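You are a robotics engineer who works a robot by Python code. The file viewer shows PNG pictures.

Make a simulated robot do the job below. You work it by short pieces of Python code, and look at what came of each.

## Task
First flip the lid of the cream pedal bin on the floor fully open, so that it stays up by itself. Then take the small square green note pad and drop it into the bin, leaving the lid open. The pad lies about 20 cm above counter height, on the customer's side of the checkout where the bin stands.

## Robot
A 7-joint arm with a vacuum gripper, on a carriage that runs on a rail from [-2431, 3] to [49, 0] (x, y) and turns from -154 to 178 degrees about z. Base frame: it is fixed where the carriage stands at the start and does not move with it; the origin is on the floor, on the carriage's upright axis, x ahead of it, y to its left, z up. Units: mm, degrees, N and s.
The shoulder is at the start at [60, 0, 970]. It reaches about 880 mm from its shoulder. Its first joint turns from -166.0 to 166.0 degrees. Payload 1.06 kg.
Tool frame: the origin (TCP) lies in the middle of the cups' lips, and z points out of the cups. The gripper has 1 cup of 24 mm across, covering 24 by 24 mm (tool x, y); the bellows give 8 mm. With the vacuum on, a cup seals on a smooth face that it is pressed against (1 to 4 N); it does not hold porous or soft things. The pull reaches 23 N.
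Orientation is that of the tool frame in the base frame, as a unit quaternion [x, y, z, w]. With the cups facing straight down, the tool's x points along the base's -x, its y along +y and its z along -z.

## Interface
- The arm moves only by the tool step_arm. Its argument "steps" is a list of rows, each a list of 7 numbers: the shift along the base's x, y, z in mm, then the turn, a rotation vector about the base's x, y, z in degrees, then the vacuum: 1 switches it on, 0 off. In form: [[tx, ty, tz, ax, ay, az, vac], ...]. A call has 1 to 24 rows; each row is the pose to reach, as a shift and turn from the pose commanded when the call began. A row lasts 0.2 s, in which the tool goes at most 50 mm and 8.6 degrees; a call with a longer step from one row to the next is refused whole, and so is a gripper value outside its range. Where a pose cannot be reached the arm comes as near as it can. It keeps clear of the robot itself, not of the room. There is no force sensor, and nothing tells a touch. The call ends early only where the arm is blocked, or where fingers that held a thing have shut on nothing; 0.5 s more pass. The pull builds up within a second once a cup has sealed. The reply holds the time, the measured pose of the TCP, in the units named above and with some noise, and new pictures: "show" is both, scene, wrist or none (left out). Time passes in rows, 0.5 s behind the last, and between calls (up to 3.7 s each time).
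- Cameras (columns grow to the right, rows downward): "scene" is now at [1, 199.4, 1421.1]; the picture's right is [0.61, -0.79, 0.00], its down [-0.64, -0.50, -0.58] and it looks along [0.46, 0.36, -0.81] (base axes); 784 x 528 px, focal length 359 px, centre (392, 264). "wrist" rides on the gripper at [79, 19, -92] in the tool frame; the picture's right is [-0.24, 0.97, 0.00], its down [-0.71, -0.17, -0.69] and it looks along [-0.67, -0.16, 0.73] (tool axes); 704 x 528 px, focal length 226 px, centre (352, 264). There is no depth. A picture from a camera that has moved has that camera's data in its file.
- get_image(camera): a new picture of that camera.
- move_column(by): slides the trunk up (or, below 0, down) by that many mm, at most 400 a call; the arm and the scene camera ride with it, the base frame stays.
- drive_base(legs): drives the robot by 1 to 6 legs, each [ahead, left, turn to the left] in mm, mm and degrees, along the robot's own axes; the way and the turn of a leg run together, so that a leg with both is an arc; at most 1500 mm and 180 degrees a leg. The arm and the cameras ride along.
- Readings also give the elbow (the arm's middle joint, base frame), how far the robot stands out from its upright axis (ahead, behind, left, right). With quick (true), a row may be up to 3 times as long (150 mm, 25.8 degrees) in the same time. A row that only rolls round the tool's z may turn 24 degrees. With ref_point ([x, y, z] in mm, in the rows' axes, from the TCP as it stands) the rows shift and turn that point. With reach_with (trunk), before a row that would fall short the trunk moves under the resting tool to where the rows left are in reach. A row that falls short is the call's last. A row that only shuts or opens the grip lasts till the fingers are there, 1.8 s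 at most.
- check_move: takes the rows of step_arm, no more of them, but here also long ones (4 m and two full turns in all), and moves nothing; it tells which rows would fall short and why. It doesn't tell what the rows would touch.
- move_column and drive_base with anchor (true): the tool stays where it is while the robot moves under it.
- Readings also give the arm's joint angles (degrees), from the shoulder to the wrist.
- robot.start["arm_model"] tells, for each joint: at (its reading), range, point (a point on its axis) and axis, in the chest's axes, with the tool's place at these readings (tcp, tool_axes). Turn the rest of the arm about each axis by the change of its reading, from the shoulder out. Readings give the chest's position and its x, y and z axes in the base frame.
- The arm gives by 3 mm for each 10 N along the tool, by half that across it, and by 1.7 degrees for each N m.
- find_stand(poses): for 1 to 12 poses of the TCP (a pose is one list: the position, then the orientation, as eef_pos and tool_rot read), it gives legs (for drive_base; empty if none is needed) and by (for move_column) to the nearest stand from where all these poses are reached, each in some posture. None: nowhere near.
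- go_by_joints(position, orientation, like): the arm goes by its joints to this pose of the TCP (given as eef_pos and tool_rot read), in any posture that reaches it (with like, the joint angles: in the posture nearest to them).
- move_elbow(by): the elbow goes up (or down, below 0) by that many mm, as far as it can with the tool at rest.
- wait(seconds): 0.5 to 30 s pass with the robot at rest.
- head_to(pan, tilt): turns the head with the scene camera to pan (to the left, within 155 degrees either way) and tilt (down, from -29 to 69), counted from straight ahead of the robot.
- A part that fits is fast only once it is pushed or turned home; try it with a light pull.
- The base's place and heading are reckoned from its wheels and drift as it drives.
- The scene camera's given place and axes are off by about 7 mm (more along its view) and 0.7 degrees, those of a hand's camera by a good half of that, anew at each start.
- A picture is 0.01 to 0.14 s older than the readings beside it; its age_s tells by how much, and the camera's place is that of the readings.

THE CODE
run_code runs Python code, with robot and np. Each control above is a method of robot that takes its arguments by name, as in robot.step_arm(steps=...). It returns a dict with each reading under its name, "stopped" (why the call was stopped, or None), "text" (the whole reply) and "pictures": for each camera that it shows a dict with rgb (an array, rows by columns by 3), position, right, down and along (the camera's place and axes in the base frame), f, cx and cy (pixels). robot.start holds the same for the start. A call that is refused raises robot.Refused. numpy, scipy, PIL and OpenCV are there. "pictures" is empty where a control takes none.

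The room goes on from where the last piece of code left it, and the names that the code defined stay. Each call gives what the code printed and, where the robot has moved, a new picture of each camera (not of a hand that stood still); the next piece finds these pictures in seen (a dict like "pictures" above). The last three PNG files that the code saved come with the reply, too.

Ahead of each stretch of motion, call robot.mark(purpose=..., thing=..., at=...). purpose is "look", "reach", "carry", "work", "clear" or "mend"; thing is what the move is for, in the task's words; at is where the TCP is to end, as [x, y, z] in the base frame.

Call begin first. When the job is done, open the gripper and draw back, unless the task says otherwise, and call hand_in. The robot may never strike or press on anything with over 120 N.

Request:
begin()

```text
The code runs in /workdir/runs/start0.
clock: 0.0
eef_pos: [380.4, 56.6, 1275.9]
tool_rot: [0.0, 1.0, 0.0, 0.0]
joint angles: [-5.1, -2.7, 4.8, 69.6, 0.2, 113.0, 10.0]
elbow: [81.8, 4.4, 1304.6]
trunk travel left (down, up): [-377.0, 213.0]
robot x, y, heading: [2.5, -0.2, -0.3]
stands out: [427.0, 2641.0, 248.0, 218.0]
chest position: [-0.6, 0.4, 970.3]
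chest axes: [[1.0, 0.0, 0.0], [0.0, 1.0, 0.0], [0.0, 0.0, 1.0]]
head pan, tilt: [37.9, 54.4]
at 0 s; pictures: scene, wrist
```

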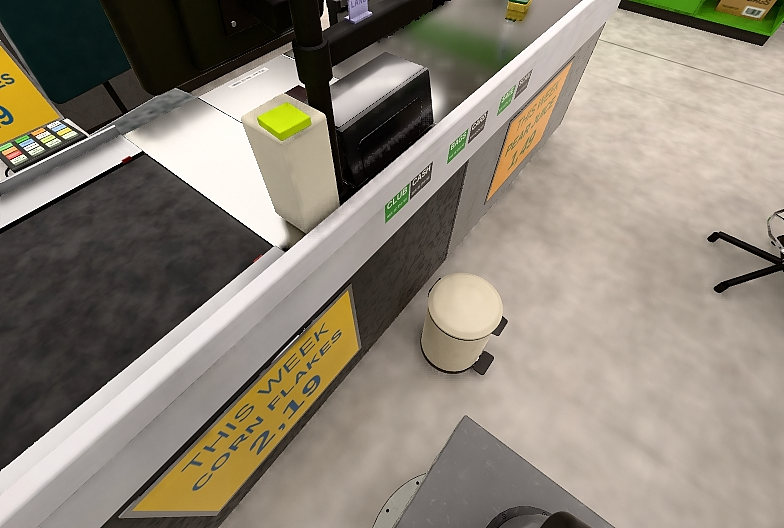

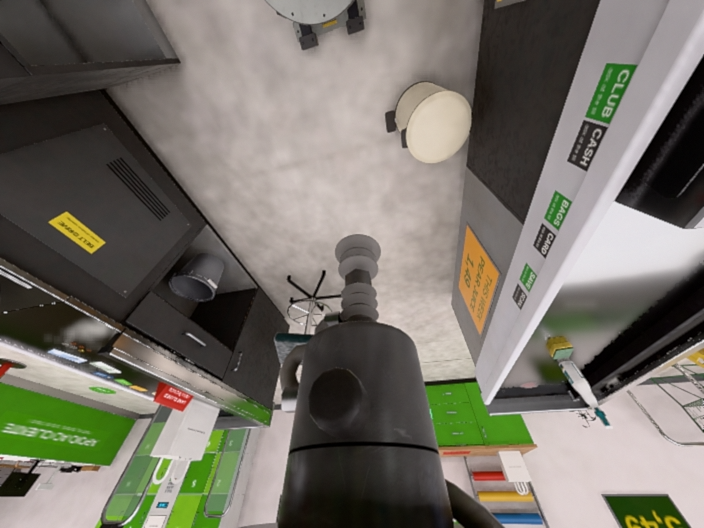

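```python
import json
s=robot.start
for k,v in s.items():
    if k not in('pictures',): print(k,':',v)
for c,p in s['pictures'].items():
    print(c,{k:(v if k!='rgb' else v.shape) for k,v in p.items()})
from PIL import Image
def crop(p,box,sc,name):
    im=Image.fromarray(p['rgb'] if isinstance(p,dict) else p).crop(box)
    im=im.resize((int(im.width*sc),int(im.height*sc)),Image.BICUBIC); im.save(name)
S0=s['pictures']['scene'];W0=s['pictures']['wrist']
crop(S0,(400,255,530,385),7,'a.png')
crop(W0,(370,65,490,180),7,'b.png')
crop(S0,(230,75,370,245),6,'c.png')
```

```text
stopped : None
text : clock: 0.0
eef_pos: [380.4, 56.6, 1275.9]
tool_rot: [0.0, 1.0, 0.0, 0.0]
joint angles: [-5.1, -2.7, 4.8, 69.6, 0.2, 113.0, 10.0]
elbow: [81.8, 4.4, 1304.6]
trunk travel left (down, up): [-377.0, 213.0]
robot x, y, heading: [2.5, -0.2, -0.3]
stands out: [427.0, 2641.0, 248.0, 218.0]
chest position: [-0.6, 0.4, 970.3]
chest axes: [[1.0, 0.0, 0.0], [0.0, 1.0, 0.0], [0.0, 0.0, 1.0]]
head pan, tilt: [37.9, 54.4]
clock : 0.0
eef_pos : [380.4, 56.6, 1275.9]
tool_rot : [0.0, 1.0, 0.0, 0.0]
joint angles : [-5.1, -2.7, 4.8, 69.6, 0.2, 113.0, 10.0]
elbow : [81.8, 4.4, 1304.6]
trunk travel left (down, up) : [-377.0, 213.0]
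robot x, y, heading : [2.5, -0.2, -0.3]
stands out : [427.0, 2641.0, 248.0, 218.0]
chest position : [-0.6, 0.4, 970.3]
chest axes : [[1.0, 0.0, 0.0], [0.0, 1.0, 0.0], [0.0, 0.0, 1.0]]
head pan, tilt : [37.9, 54.4]
arm_model : {'at': [-5.06, -2.68, 4.81, 69.65, 0.24, 113.02, 9.96], 'range': [[-164.0, 164.0], [-84.0, 118.0], [-147.0, 147.0], [2.0, 147.0], [-164.0, 164.0], [-115.0, 115.0], [-172.0, 172.0]], 'point': [[60.0, 0.0, -163.7], [60.0, 0.0, 0.0], [55.4, -0.4, 99.3], [81.0, 5.0, 332.7], [167.6, 20.3, 410.3], [381.9, 57.9, 502.7], [381.9, 57.9, 432.7]], 'axis': [[0.0, 0.0, -1.0], [-0.0882, 0.9961, 0.0], [-0.0466, -0.0041, 0.9989], [-0.1712, 0.9852, -0.0039], [0.9065, 0.1591, 0.3911], [-0.1728, 0.9849, 0.0], [0.0, 0.0, -1.0]], 'slides': [False, False, False, False, False, False, False], 'tcp': [381.9, 57.9, 304.7], 'tool_axes': [[-1.0, 0.0, 0.0], [0.0, 1.0, 0.0], [0.0, 0.0, -1.0]]}
scene {'position': array([1.0000e+00, 1.9940e+02, 1.4211e+03]), 'right': array([ 0.6148, -0.7887,  0.    ]), 'down': array([-0.6416, -0.5001, -0.5815]), 'along': array([ 0.4586,  0.3575, -0.8135]), 'f': 359.4, 'cx': 392.0, 'cy': 264.0, 'age_s': 0.049, 'rgb': (528, 784, 3)}
wrist {'position': array([ 302.4,   76.4, 1366.9]), 'right': array([ 0.2342,  0.9721, -0.0013]), 'down': array([ 0.7093, -0.1699,  0.6841]), 'along': array([ 0.6649, -0.1612, -0.7294]), 'f': 225.6, 'cx': 352.0, 'cy': 264.0, 'age_s': 0.047, 'rgb': (528, 704, 3)}
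at 0 s; pictures: a.png, b.png, c.png
```

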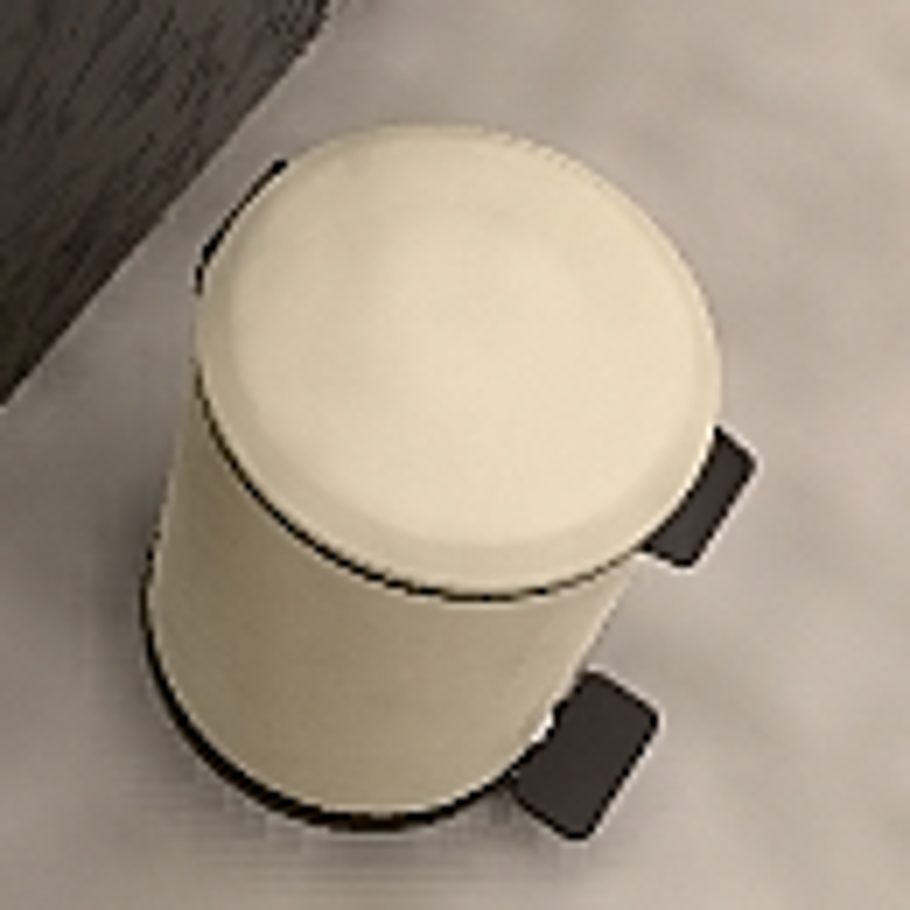

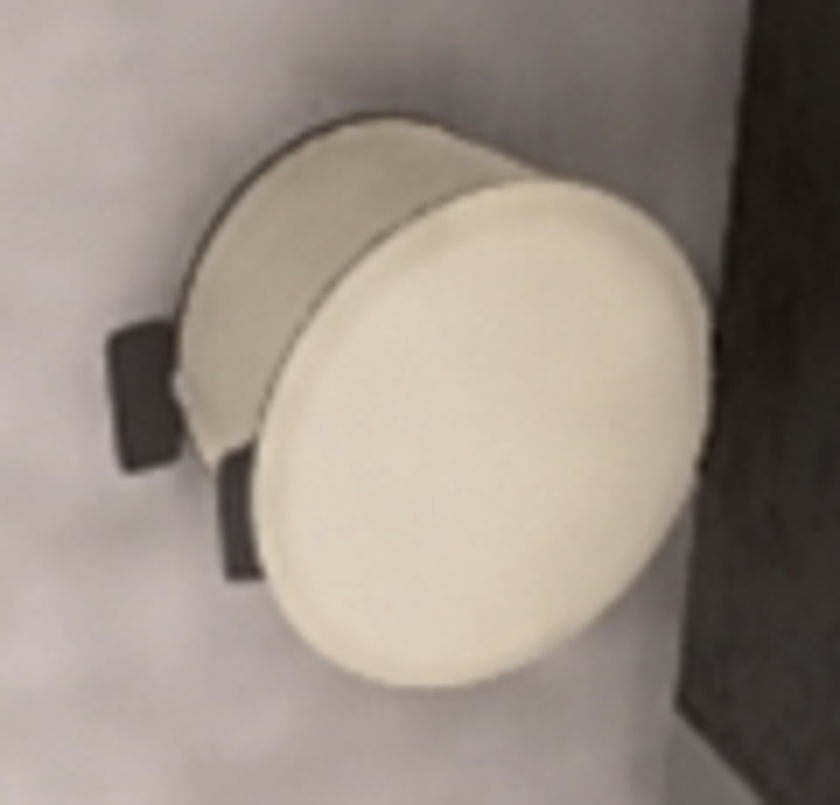

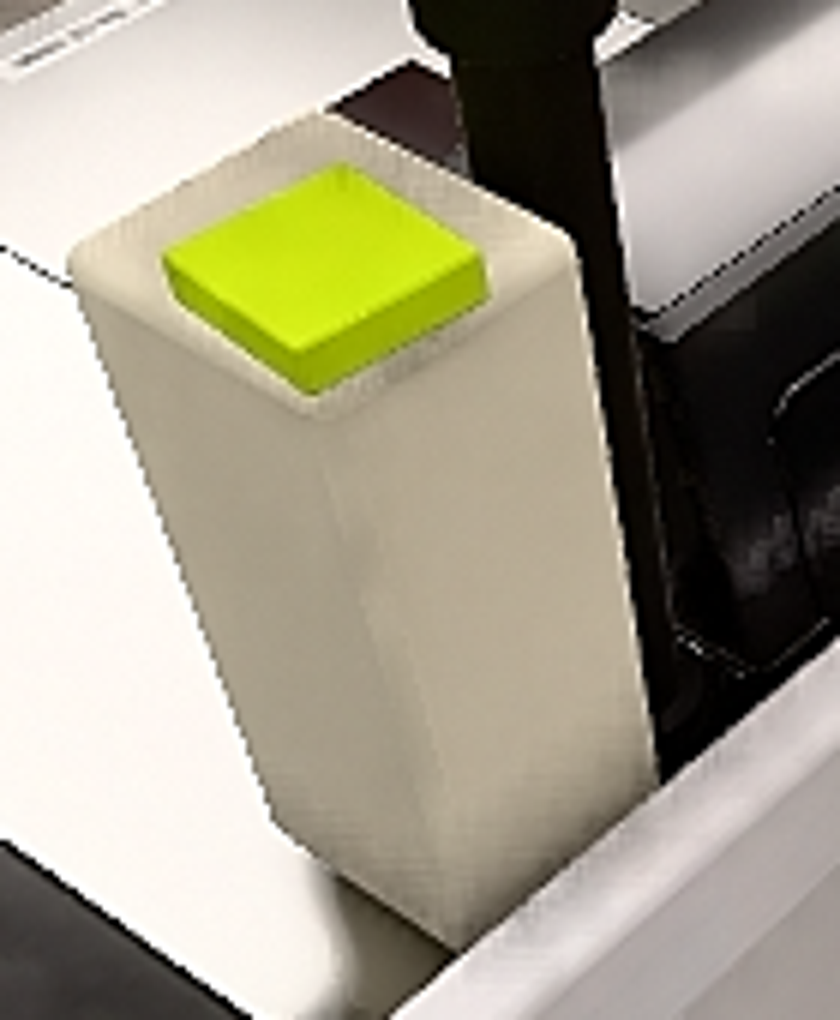

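```python
def ray(p,u,v):
    d=np.array(p['along'])+np.array(p['right'])*(u-p['cx'])/p['f']+np.array(p['down'])*(v-p['cy'])/p['f']
    return np.array(p['position'],float),d/np.linalg.norm(d)
def onz(p,u,v,z):
    o,d=ray(p,u,v); return o+d*(z-o[2])/d[2]
def proj(p,X):
    X=np.asarray(X,float)-p['position']
    z=X@p['along']
    return np.stack([p['cx']+p['f']*(X@p['right'])/z,p['cy']+p['f']*(X@p['down'])/z],-1)
def tri(*obs):
    A=np.zeros((3,3));b=np.zeros(3);R=[]
    for p,u,v in obs:
        o,d=ray(p,u,v);M=np.eye(3)-np.outer(d,d);A+=M;b+=M@o;R.append((o,M))
    X=np.linalg.solve(A,b)
    return X.round(1),[round(float(np.linalg.norm(M@(X-o))),1) for o,M in R]
a=lambda x,y:(S0,400+x/7,255+y/7)
b=lambda x,y:(W0,370+x/7,65+y/7)
print('tab far corner',tri(a(757,462),b(224,580)))
print('tab near corner',tri(a(692,570),b(217,458)))
print('pedal far',tri(a(662,715),b(122,474)))
print('pedal near',tri(a(582,845),b(105,335)))
print('lid centre',tri(a(462,345),b(485,435)))
print('counter foot',onz(*a(0,405),0),onz(*a(325,25),0),onz(*b(680,705),0),onz(*b(750,0),0))
for z in (1000,1050,1100,1150): print(z,[onz(S0,230+x/6,75+y/6,z).round() for x,y in((163,258),(340,162),(485,252),(298,352))])
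```

```text
tab far corner (array([621.7, 214.5, 399.7]), [12.1, 12.1])
tab near corner (array([558.9, 214.4, 398.7]), [10.2, 10.2])
pedal far (array([627.2, 189.9, 119. ]), [14.2, 14.2])
pedal near (array([544.4, 189.6, 107.4]), [13.3, 13.3])
lid centre (array([572.4, 346. , 433.1]), [10.6, 10.6])
counter foot [614.09355339 632.40946833   0.        ] [992.40841578 633.13956918   0.        ] [934.48389051 620.13412764   0.        ] [475.77408698 617.50005815   0.        ]
1000 [array([ 357.,  824., 1000.]), array([ 434.,  821., 1000.]), array([ 427.,  741., 1000.]), array([ 350.,  748., 1000.])]
1050 [array([ 315.,  750., 1050.]), array([ 383.,  747., 1050.]), array([ 376.,  677., 1050.]), array([ 308.,  683., 1050.])]
1100 [array([ 273.,  676., 1100.]), array([ 332.,  673., 1100.]), array([ 326.,  612., 1100.]), array([ 267.,  618., 1100.])]
1150 [array([ 230.,  602., 1150.]), array([ 280.,  600., 1150.]), array([ 275.,  548., 1150.]), array([ 226.,  553., 1150.])]
at 0 s; pictures: none, as the robot has not moved
```

```python
import cv2
from scipy.optimize import least_squares
from scipy.spatial.transform import Rotation as Rot
def avg(cam,n=6):
    ps=[robot.get_image(camera=cam) for _ in range(n)]
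    ps=[p['pictures'][cam] for p in ps]
    q=dict(ps[0]); q['rgb']=np.mean([p['rgb'] for p in ps],0).round().astype(np.uint8)
    for k in('position','right','down','along'): q[k]=np.mean([p[k] for p in ps],0)
    print(cam,q['position'],np.std([p['position'] for p in ps],0))
    return q
S1=avg('scene');W1=avg('wrist')
crop(S1,(0,0,784,528),2,'a.png');crop(W1,(0,0,704,528),2,'b.png');crop(W1,(260,215,460,415),5,'c.png')
```

```text
scene [1.0000e+00 1.9940e+02 1.4211e+03] [0.00000000e+00 0.00000000e+00 2.27373675e-13]
wrist [ 302.4   76.4 1366.9] [5.68434189e-14 1.42108547e-14 2.27373675e-13]
at 0 s; pictures: a.png, b.png, c.png
```

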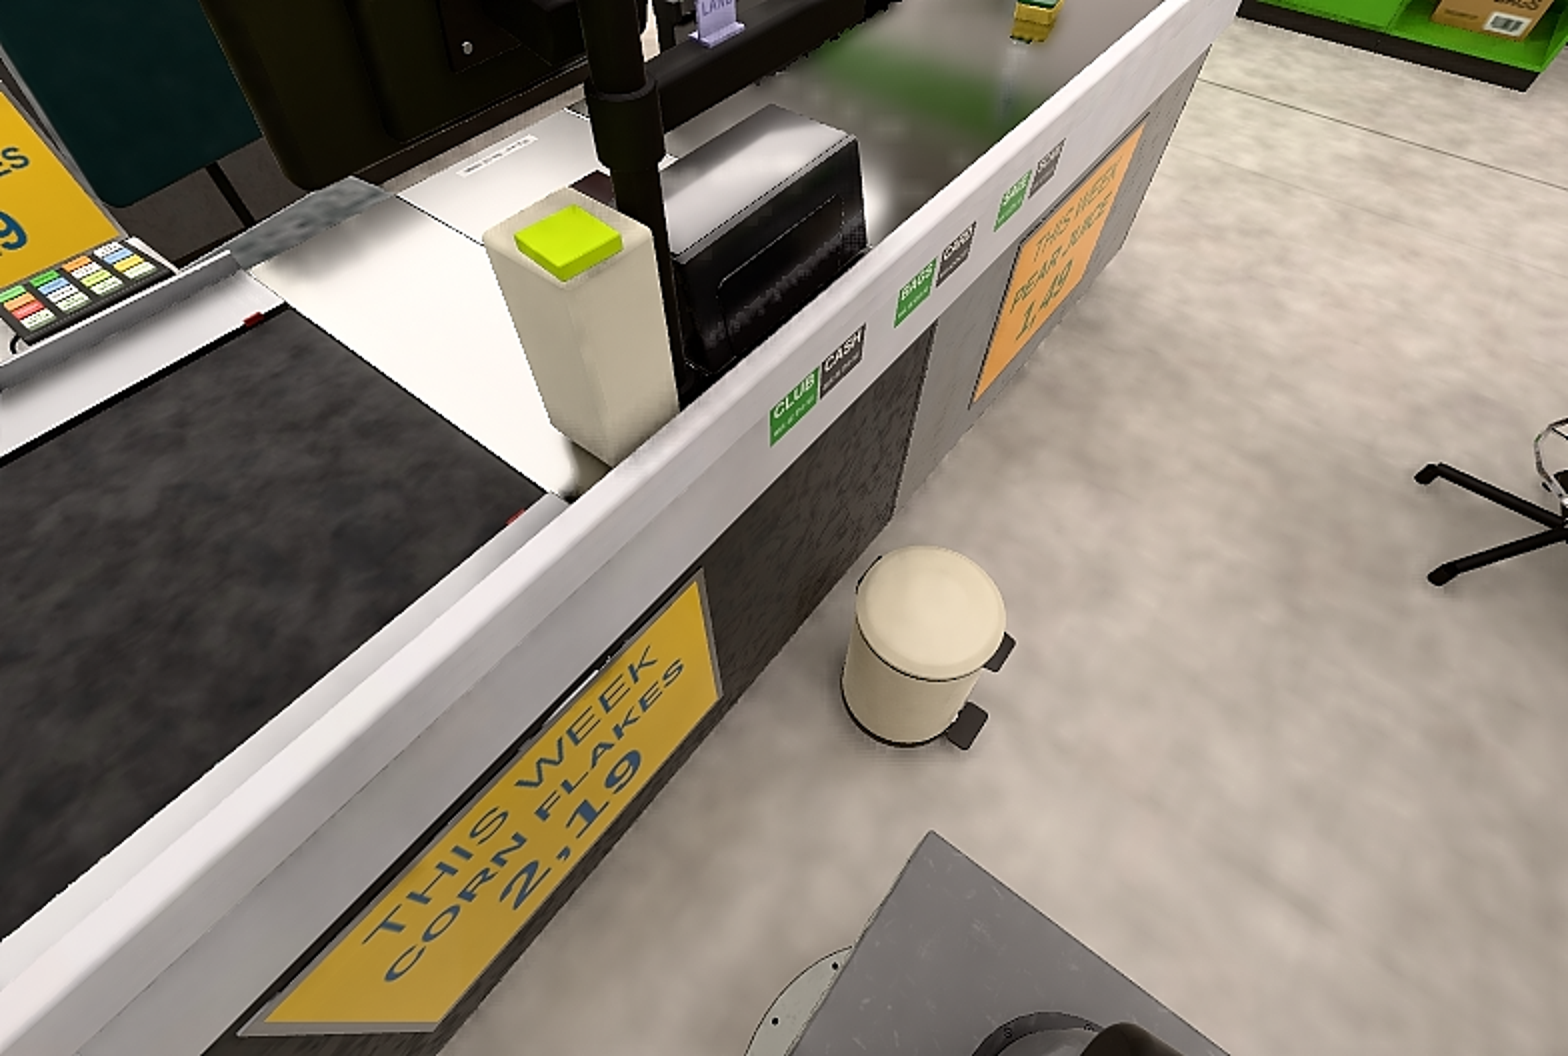

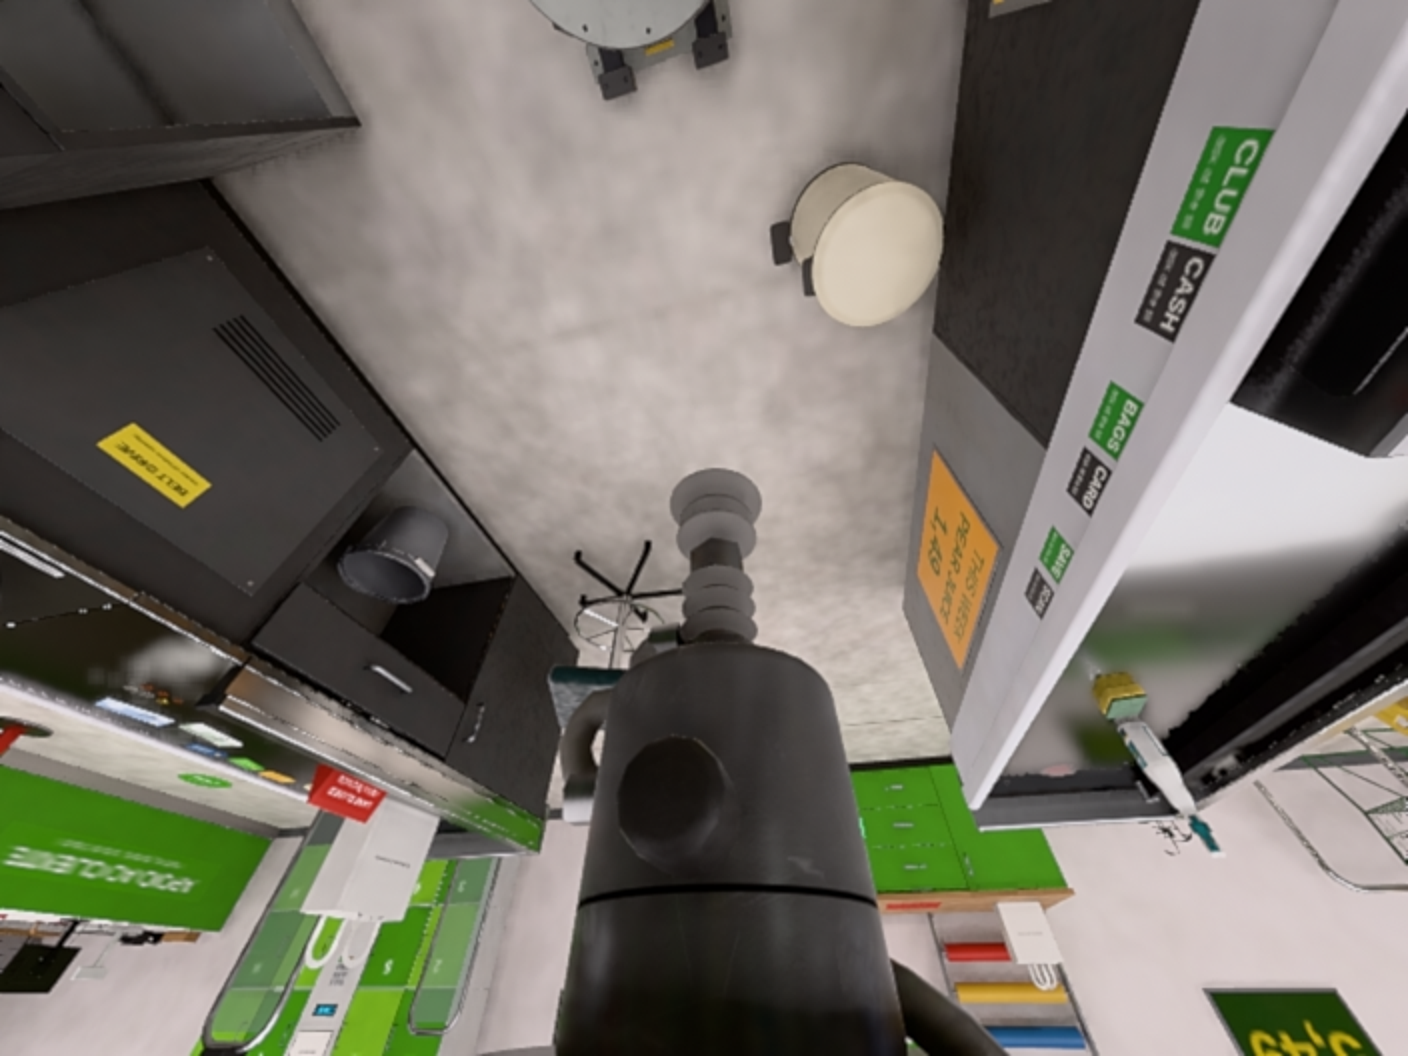

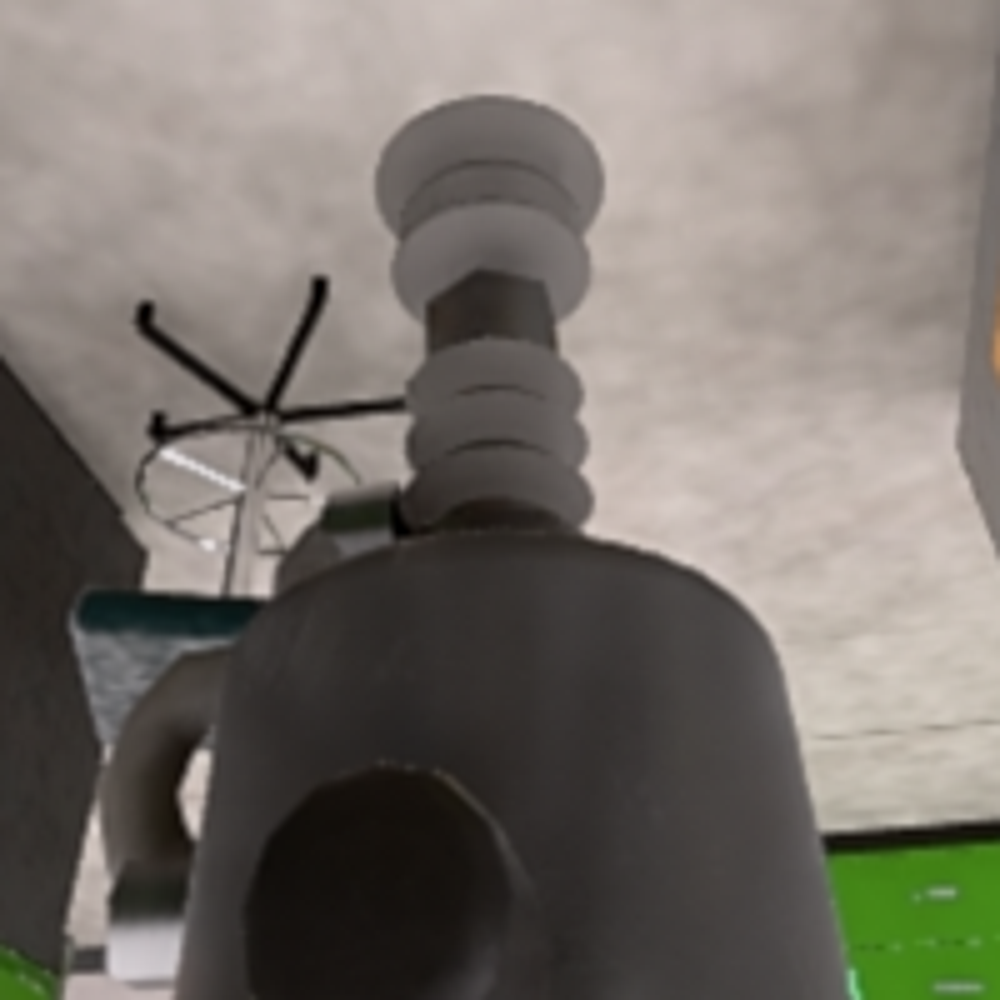

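```python
def circ(c,r,z,n=720):
    t=np.linspace(0,2*np.pi,n); return np.c_[c[0]+r*np.cos(t),c[1]+r*np.sin(t),np.full(n,z)]
def resid(p,pts,c,r,z):
    out=[]
    for u,v in pts:
        X=onz(p,u,v,z); out.append((np.hypot(*(X[:2]-c))-r))
    return out
sl=[a(*q)[1:] for q in[(197,320),(250,200),(300,157),(370,130),(440,124),(520,137),(600,175),(670,240),(710,310),(722,380),(712,435),(205,400),(250,480),(320,550),(400,586),(480,598),(560,587),(630,555)]]
sb=[a(*q)[1:] for q in[(142,600),(147,660),(180,730),(240,790),(310,823),(370,832),(440,818),(500,785)]]
wl=[b(*q)[1:] for q in[(540,180),(620,200),(690,265),(712,350),(700,460),(650,560),(580,635),(500,678),(430,688),(350,668),(285,615),(255,530),(258,430),(300,335),(370,250),(450,198)]]
wb=[b(*q)[1:] for q in[(390,113),(320,128),(250,180),(200,250),(175,320),(440,122)]]
for p,l,bb in((S0,sl,sb),(W0,wl,wb)):
    r=least_squares(lambda x:resid(p,l,x[:2],x[2],x[3])+resid(p,bb,x[:2],x[2],0),[600,350,110,350])
    print(r.x.round(1),np.abs(r.fun).max())
    H=r.x[3]
    if p is S0: print('tab',onz(*a(757,462),H),onz(*a(692,570),H),'hinge',onz(*a(283,160),H),onz(*a(200,262),H),'pedal',onz(*a(662,715),25),onz(*a(582,845),25))
    else: print('tab',onz(*b(224,580),H),onz(*b(217,458),H),'pedal',onz(*b(122,474),25),onz(*b(105,335),25))
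# tool profile
T=np.array(s['eef_pos'])
for dz in (0,10,20,30,40,50,60,70,80,90,100): print(dz,proj(W0,T+[0,0,dz]).round(1),(proj(W0,T+[0,0,dz]+10*W0['right'])-proj(W0,T+[0,0,dz])).round(1))
# labels on the counter
s2=lambda x,y:(S0,x/2,y/2); w2=lambda x,y:(W0,x/2,y/2)
print(tri(s2(770,410),w2(1274,130)),tri(s2(772,446),w2(1213,127)),tri(s2(865,324),w2(1177,341)),tri(s2(861,362),w2(1134,320)),tri(s2(893,517),w2(934,331)),tri(s2(974,404),w2(935,449)))
```

```text
[633.7 374.8 130.3 333.8] 6.429741686666844
tab [667.86824717 227.38324614 333.83440075] [599.24775854 225.35786566 333.83440075] hinge [673.06892592 501.08236996 333.83440075] [596.06929147 500.0739018  333.83440075] pedal [678.31831114 203.45562533  25.        ] [583.84338231 202.26309928  25.        ]
[604.1 357.1 127.3 343.9] 2.261267745737939
tab [634.92504807 210.40940901 343.85236476] [569.0995938  212.11747317 343.85236476] pedal [646.18260078 183.88880445  25.        ] [555.38745654 183.51346519  25.        ]
0 [350.4 257.4] [18.6  0. ]
10 [350.3 270.5] [19.8  0. ]
20 [350.1 285.4] [21.1  0. ]
30 [350.  302.4] [22.7  0. ]
40 [349.8 322.2] [24.5  0. ]
50 [349.5 345.4] [26.5  0. ]
60 [349.3 372.9] [29.  0.]
70 [348.9 406.1] [32.1  0. ]
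80 [348.5 447. ] [35.8  0. ]
90 [348.  498.6] [40.4  0. ]
100 [347.4 565.7] [46.5  0. ]
(array([435.3, 555.3, 849.7]), [5.8, 5.8]) (array([434.3, 551.7, 792.1]), [7.4, 7.4]) (array([620.4, 555.6, 850.1]), [5.0, 5.0]) (array([618. , 552. , 789.5]), [8.3, 8.3]) (array([859.6, 564.4, 176.9]), [15.3, 15.3]) (array([1162.6,  562.5,  275.4]), [15.6, 15.6])
at 0 s; pictures: none, as the robot has not moved
```

```python
c=lambda x,y:(S0,230+x/6,75+y/6)
for zc in (820,850,880,900):
    B=onz(*c(272,820),zc);B2=onz(*c(462,955),zc)
    o,d=ray(*c(68,258)); t=np.hypot(*(B-o)[:2])/np.hypot(*d[:2]); Tt=o+t*d
    print(zc,B.round(),B2.round(),Tt.round(),'pad',[onz(*c(x,y),Tt[2]+14).round() for x,y in((163,258),(340,162),(485,252),(298,352))])
M=s['arm_model']; q0=np.array(M['at']);P=np.array(M['point']);AX=np.array(M['axis']);RG=np.array(M['range'])
def fk(q,chest=(0,0,970),head=0):
    R=np.eye(3);t=np.zeros(3);pts=[]
    for i in range(7):
        pts.append(R@P[i]+t)
        Ri=Rot.from_rotvec(AX[i]/np.linalg.norm(AX[i])*np.radians(q[i]-q0[i])).as_matrix()
        t=R@(P[i]-Ri@P[i])+t;R=R@Ri
    H=Rot.from_euler('z',head,degrees=True).as_matrix()
    return H@(R@np.array(M['tcp'])+t)+chest,H@R@np.array(M['tool_axes']).T,np.array(pts)@H.T+chest
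def ik(p,R,qi,chest,head=0):
    def f(q):
        pp,RR,_=fk(q,chest,head)
        return np.r_[pp-p,300*Rot.from_matrix(RR@R.T).as_rotvec(),0.01*(q-qi)]
    r=least_squares(f,np.clip(qi,RG[:,0]+.1,RG[:,1]-.1),bounds=(RG[:,0],RG[:,1]));return r.x,np.linalg.norm(r.fun[:6])
print([ (j4,np.linalg.norm(fk([0,0,0,j4,0,0,0])[2][5]-[60,0,970]).round()) for j4 in (2,10,20,30,40)])
Rd=Rot.from_quat([0,1,0,0]); Rh=Rot.from_euler('x',90,degrees=True)*Rd
for pos in ([300,650,1100],[330,690,1070],[345,715,1050]):
    print(pos,robot.find_stand(poses=[pos+[0,1,0,0],[pos[0],pos[1],pos[2]+50,0,1,0,0]])['text'])
qh=list(Rh.as_quat())
print(robot.find_stand(poses=[[605,130,320]+qh,[605,225,320]+qh,[605,300,520]+qh,[605,530,600]+qh])['text'])
for z in (600,650,700): print(onz(S0,466,415,z))
```

```text
820 [292. 765. 820.] [289. 659. 820.] [ 294.  764. 1055.] pad [array([ 299.,  722., 1069.]), array([ 363.,  719., 1069.]), array([ 357.,  652., 1069.]), array([ 293.,  658., 1069.])]
850 [277. 737. 850.] [274. 636. 850.] [ 279.  736. 1073.] pad [array([ 283.,  695., 1087.]), array([ 345.,  692., 1087.]), array([ 339.,  628., 1087.]), array([ 277.,  634., 1087.])]
880 [263. 709. 880.] [260. 613. 880.] [ 264.  708. 1092.] pad [array([ 268.,  667., 1106.]), array([ 326.,  665., 1106.]), array([ 320.,  605., 1106.]), array([ 262.,  611., 1106.])]
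900 [253. 690. 900.] [251. 598. 900.] [ 255.  689. 1104.] pad [array([ 258.,  649., 1118.]), array([ 313.,  647., 1118.]), array([ 308.,  589., 1118.]), array([ 252.,  595., 1118.])]
[(2, np.float64(680.0)), (10, np.float64(683.0)), (20, np.float64(682.0)), (30, np.float64(675.0)), (40, np.float64(663.0))]
[300, 650, 1100] legs: None
by: None
[330, 690, 1070] legs: None
by: None
[345, 715, 1050] legs: None
by: None
legs: [[46.6, -0.1, 0.0]]
by: -300.0
[245.99292617 187.75146673 600.        ]
[231.07434584 188.46079162 650.        ]
[216.15576551 189.1701165  700.        ]
at 0 s; pictures: scene, wrist
```

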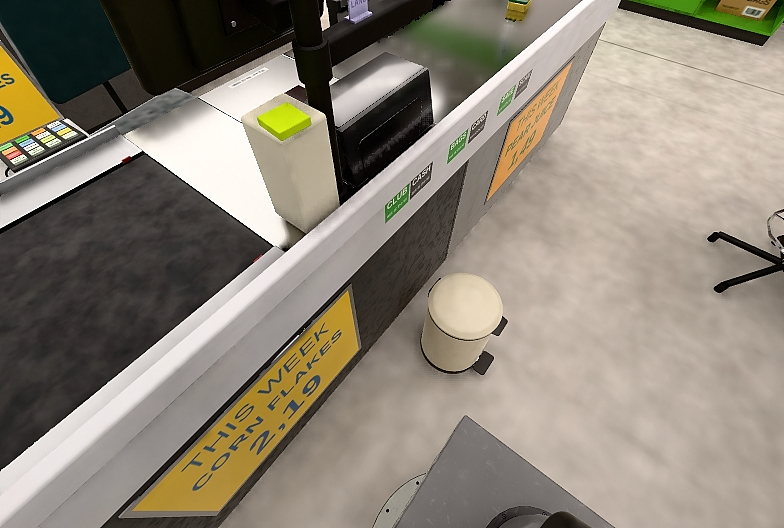

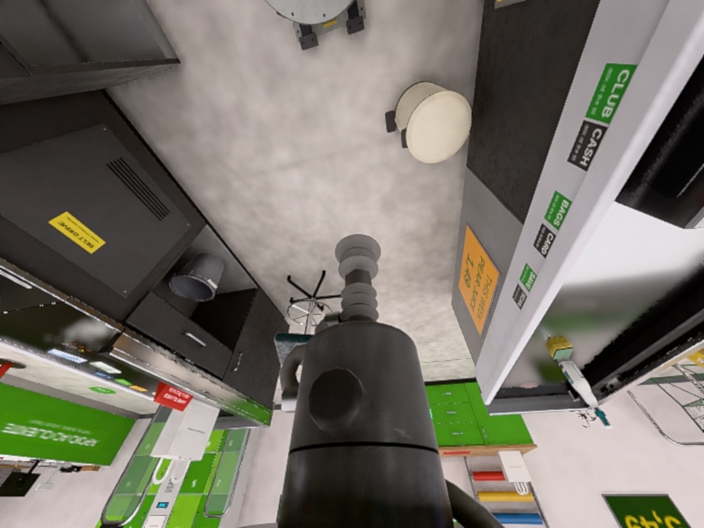

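```python
for pos in ([270,600,1130],[283,620,1118],[294,637,1106],[311,662,1087],[328,688,1069]):
    for yaw in (0,65):
        q=list((Rot.from_euler('z',yaw,degrees=True)*Rd).as_quat())
        print(pos,yaw,robot.find_stand(poses=[pos+q])['text'].replace('\n',' '),end=' | ')
        print([round(float(np.linalg.norm(np.array(pos)+[0,0,198]-[49+60*np.cos(np.radians(h)),60*np.sin(np.radians(h)),1183]))) for h in (0,20,40,60,70)])
```

```text
[270, 600, 1130] 0 legs: [[46.6, -0.1, 0.0], [0.0, 0.0, 15.0]] by: 200.0 | [638, 620, 606, 598, 597]
[270, 600, 1130] 65 legs: [[46.6, -0.1, 0.0], [0.0, 0.0, 15.0]] by: 200.0 | [638, 620, 606, 598, 597]
[283, 620, 1118] 0 legs: [[46.6, -0.1, 0.0], [0.0, 0.0, 15.0]] by: 200.0 | [658, 639, 625, 618, 617]
[283, 620, 1118] 65 legs: [[46.6, -0.1, 0.0], [0.0, 0.0, 15.0]] by: 200.0 | [658, 639, 625, 618, 617]
[294, 637, 1106] 0 legs: [[46.6, -0.1, 0.0], [0.0, 0.0, 60.0]] by: 200.0 | [674, 656, 642, 635, 634]
[294, 637, 1106] 65 legs: [[46.6, -0.1, 0.0], [0.0, 0.0, 60.0]] by: 200.0 | [674, 656, 642, 635, 634]
[311, 662, 1087] 0 legs: None by: None | [700, 681, 668, 661, 660]
[311, 662, 1087] 65 legs: None by: None | [700, 681, 668, 661, 660]
[328, 688, 1069] 0 legs: None by: None | [727, 709, 695, 688, 688]
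[328, 688, 1069] 65 legs: None by: None | [727, 709, 695, 688, 688]
at 0 s; pictures: scene, wrist
```

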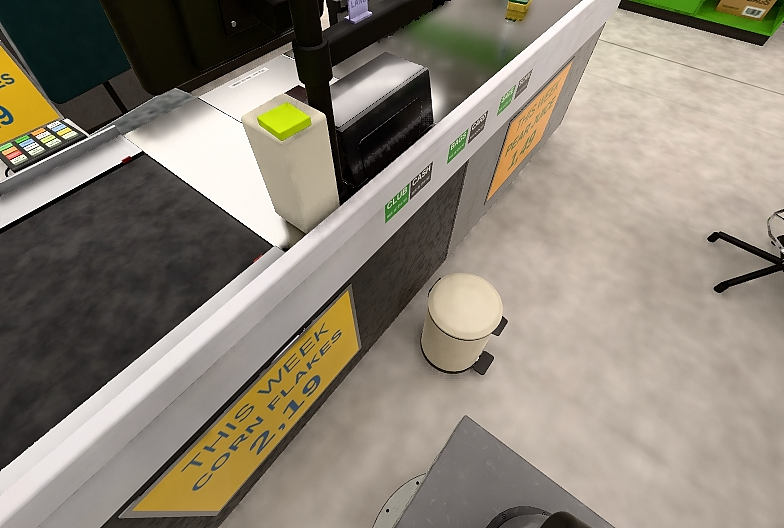

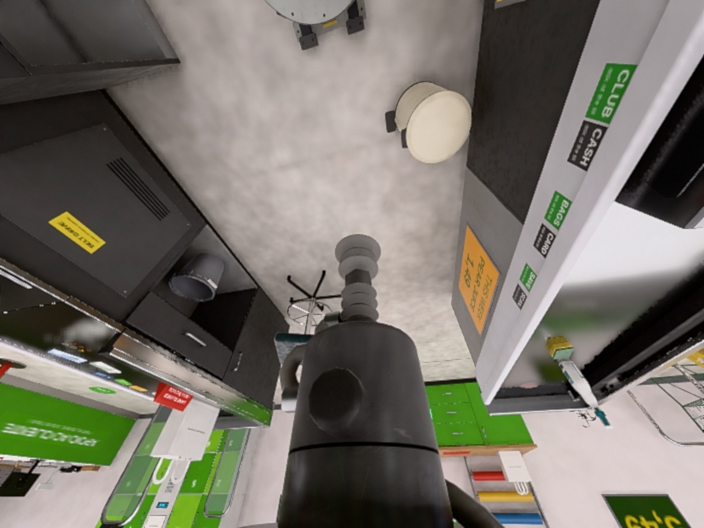

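```python
robot.mark(purpose="look",thing="green note pad and cream pedal bin",at=[380,57,1276])
r=robot.head_to(pan=22,tilt=32); S2=r['pictures']['scene']; print(r['text'])
crop(S2,(0,0,784,528),2,'a.png')
robot.mark(purpose="reach",thing="lid of the cream pedal bin",at=[380,57,976])
r=robot.move_column(by=-300); print(r['text'])
```

```text
clock: 1.3
eef_pos: [380.4, 56.6, 1275.9]
tool_rot: [0.0, 1.0, 0.0, 0.0]
joint angles: [-5.1, -2.7, 4.8, 69.6, 0.2, 113.0, 10.0]
elbow: [81.8, 4.4, 1304.6]
trunk travel left (down, up): [-377.0, 213.0]
robot x, y, heading: [2.5, -0.2, -0.3]
stands out: [427.0, 2641.0, 236.0, 219.0]
chest position: [-0.6, 0.4, 970.3]
chest axes: [[1.0, 0.0, 0.0], [0.0, 1.0, 0.0], [0.0, 0.0, 1.0]]
head pan, tilt: [22.0, 32.0]
clock: 5.5
eef_pos: [382.4, 58.3, 976.1]
tool_rot: [0.0, 1.0, 0.0, 0.0]
joint angles: [-3.9, -2.6, 5.9, 69.5, 0.3, 113.1, 9.9]
elbow: [81.0, 6.6, 1004.0]
trunk travel left (down, up): [-77.0, 513.0]
robot x, y, heading: [2.5, -0.2, -0.3]
stands out: [427.0, 2641.0, 236.0, 219.0]
chest position: [0.0, 1.2, 671.0]
chest axes: [[1.0, 0.0, 0.0], [0.0, 1.0, 0.0], [0.0, 0.0, 1.0]]
head pan, tilt: [22.0, 32.0]
at 5 s; pictures: scene, wrist, a.png
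```

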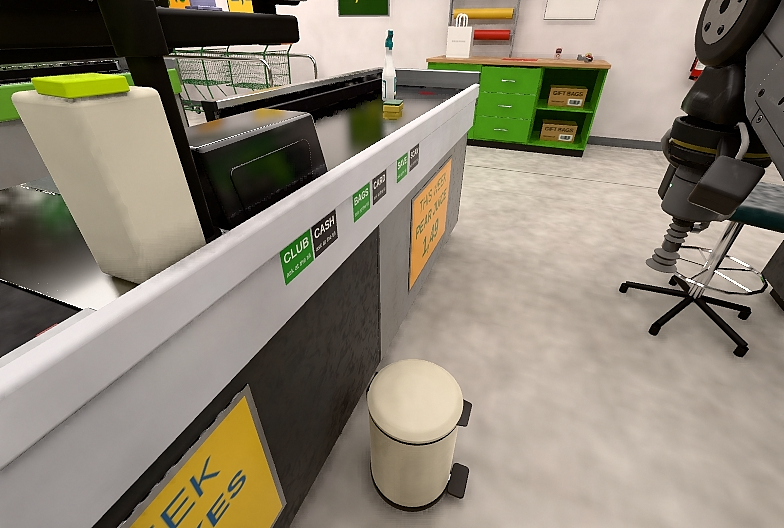

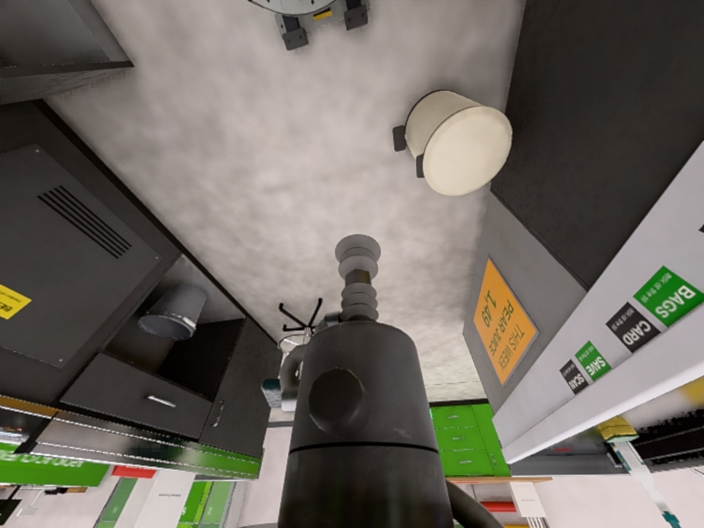

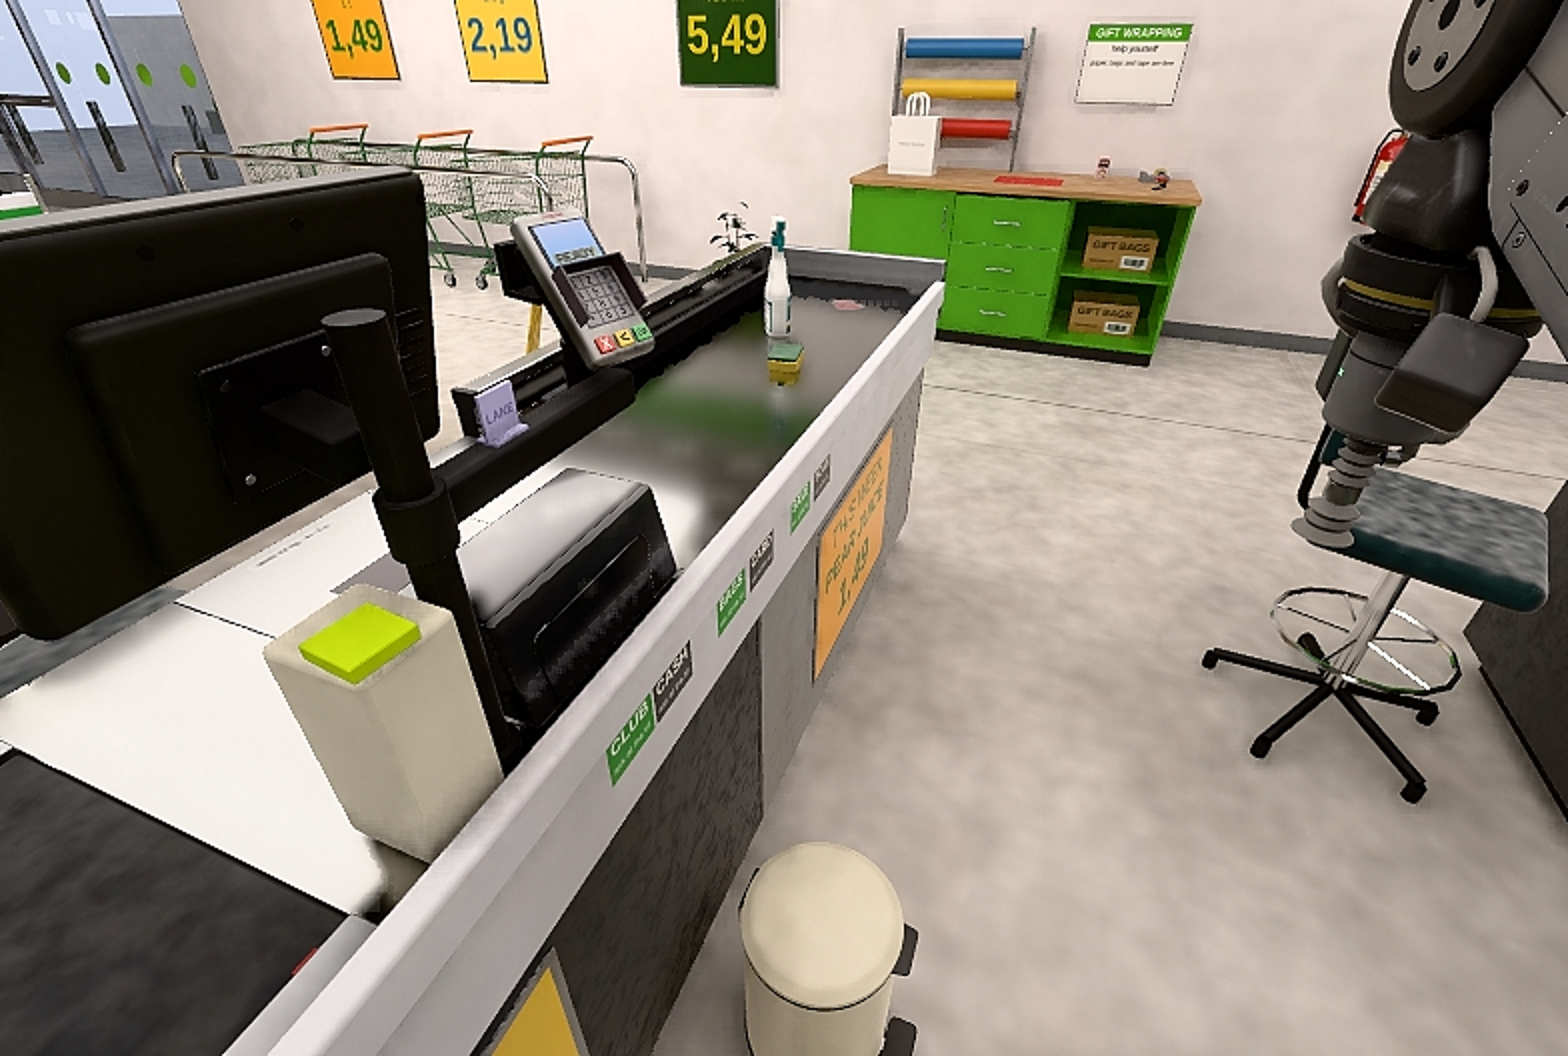

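```python
S3=seen['scene'];W3=seen['wrist']
for p in(S2,S3,W3): print({k:v for k,v in p.items() if k!='rgb'})
def multi(items,name):
    ims=[]
    for p,box,sc in items:
        im=Image.fromarray(p['rgb']).crop(box); ims.append(im.resize((int(im.width*sc),int(im.height*sc)),Image.BICUBIC))
    o=Image.new('RGB',(sum(i.width for i in ims),max(i.height for i in ims)));x=0
    for i in ims:o.paste(i,(x,0));x+=i.width
    o.save(name)
multi([(S2,(130,280,230,360),7),(S3,(20,50,140,130),7)],'a.png')
multi([(S3,(355,350,485,520),6),(W3,(385,80,520,205),6)],'b.png')
crop(S3,(620,100,784,290),5,'c.png')
print(proj(S3,[382.4,58.3,976.1]),proj(S2,s['eef_pos']))
```

```text
{'position': array([  29.4,  188. , 1455.5]), 'right': array([ 0.375, -0.927,  0.   ]), 'down': array([-0.4916, -0.1988, -0.8478]), 'along': array([ 0.786 ,  0.3179, -0.5303]), 'f': 359.4, 'cx': 392.0, 'cy': 264.0, 'age_s': 0.043}
{'position': array([  29.4,  188. , 1155.3]), 'right': array([ 0.3749, -0.9271,  0.    ]), 'down': array([-0.4915, -0.1988, -0.8479]), 'along': array([ 0.786 ,  0.3179, -0.5302]), 'f': 359.4, 'cx': 392.0, 'cy': 264.0, 'age_s': 0.055}
{'position': array([ 302.9,   76.4, 1068.3]), 'right': array([0.2353, 0.9719, 0.001 ]), 'down': array([ 0.7074, -0.172 ,  0.6855]), 'along': array([ 0.6664, -0.1606, -0.7281]), 'f': 225.6, 'cx': 352.0, 'cy': 264.0, 'age_s': 0.053}
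[666.05924714 268.58804942] [668.55120325 270.36792949]
at 5 s; pictures: a.png, b.png, c.png
```

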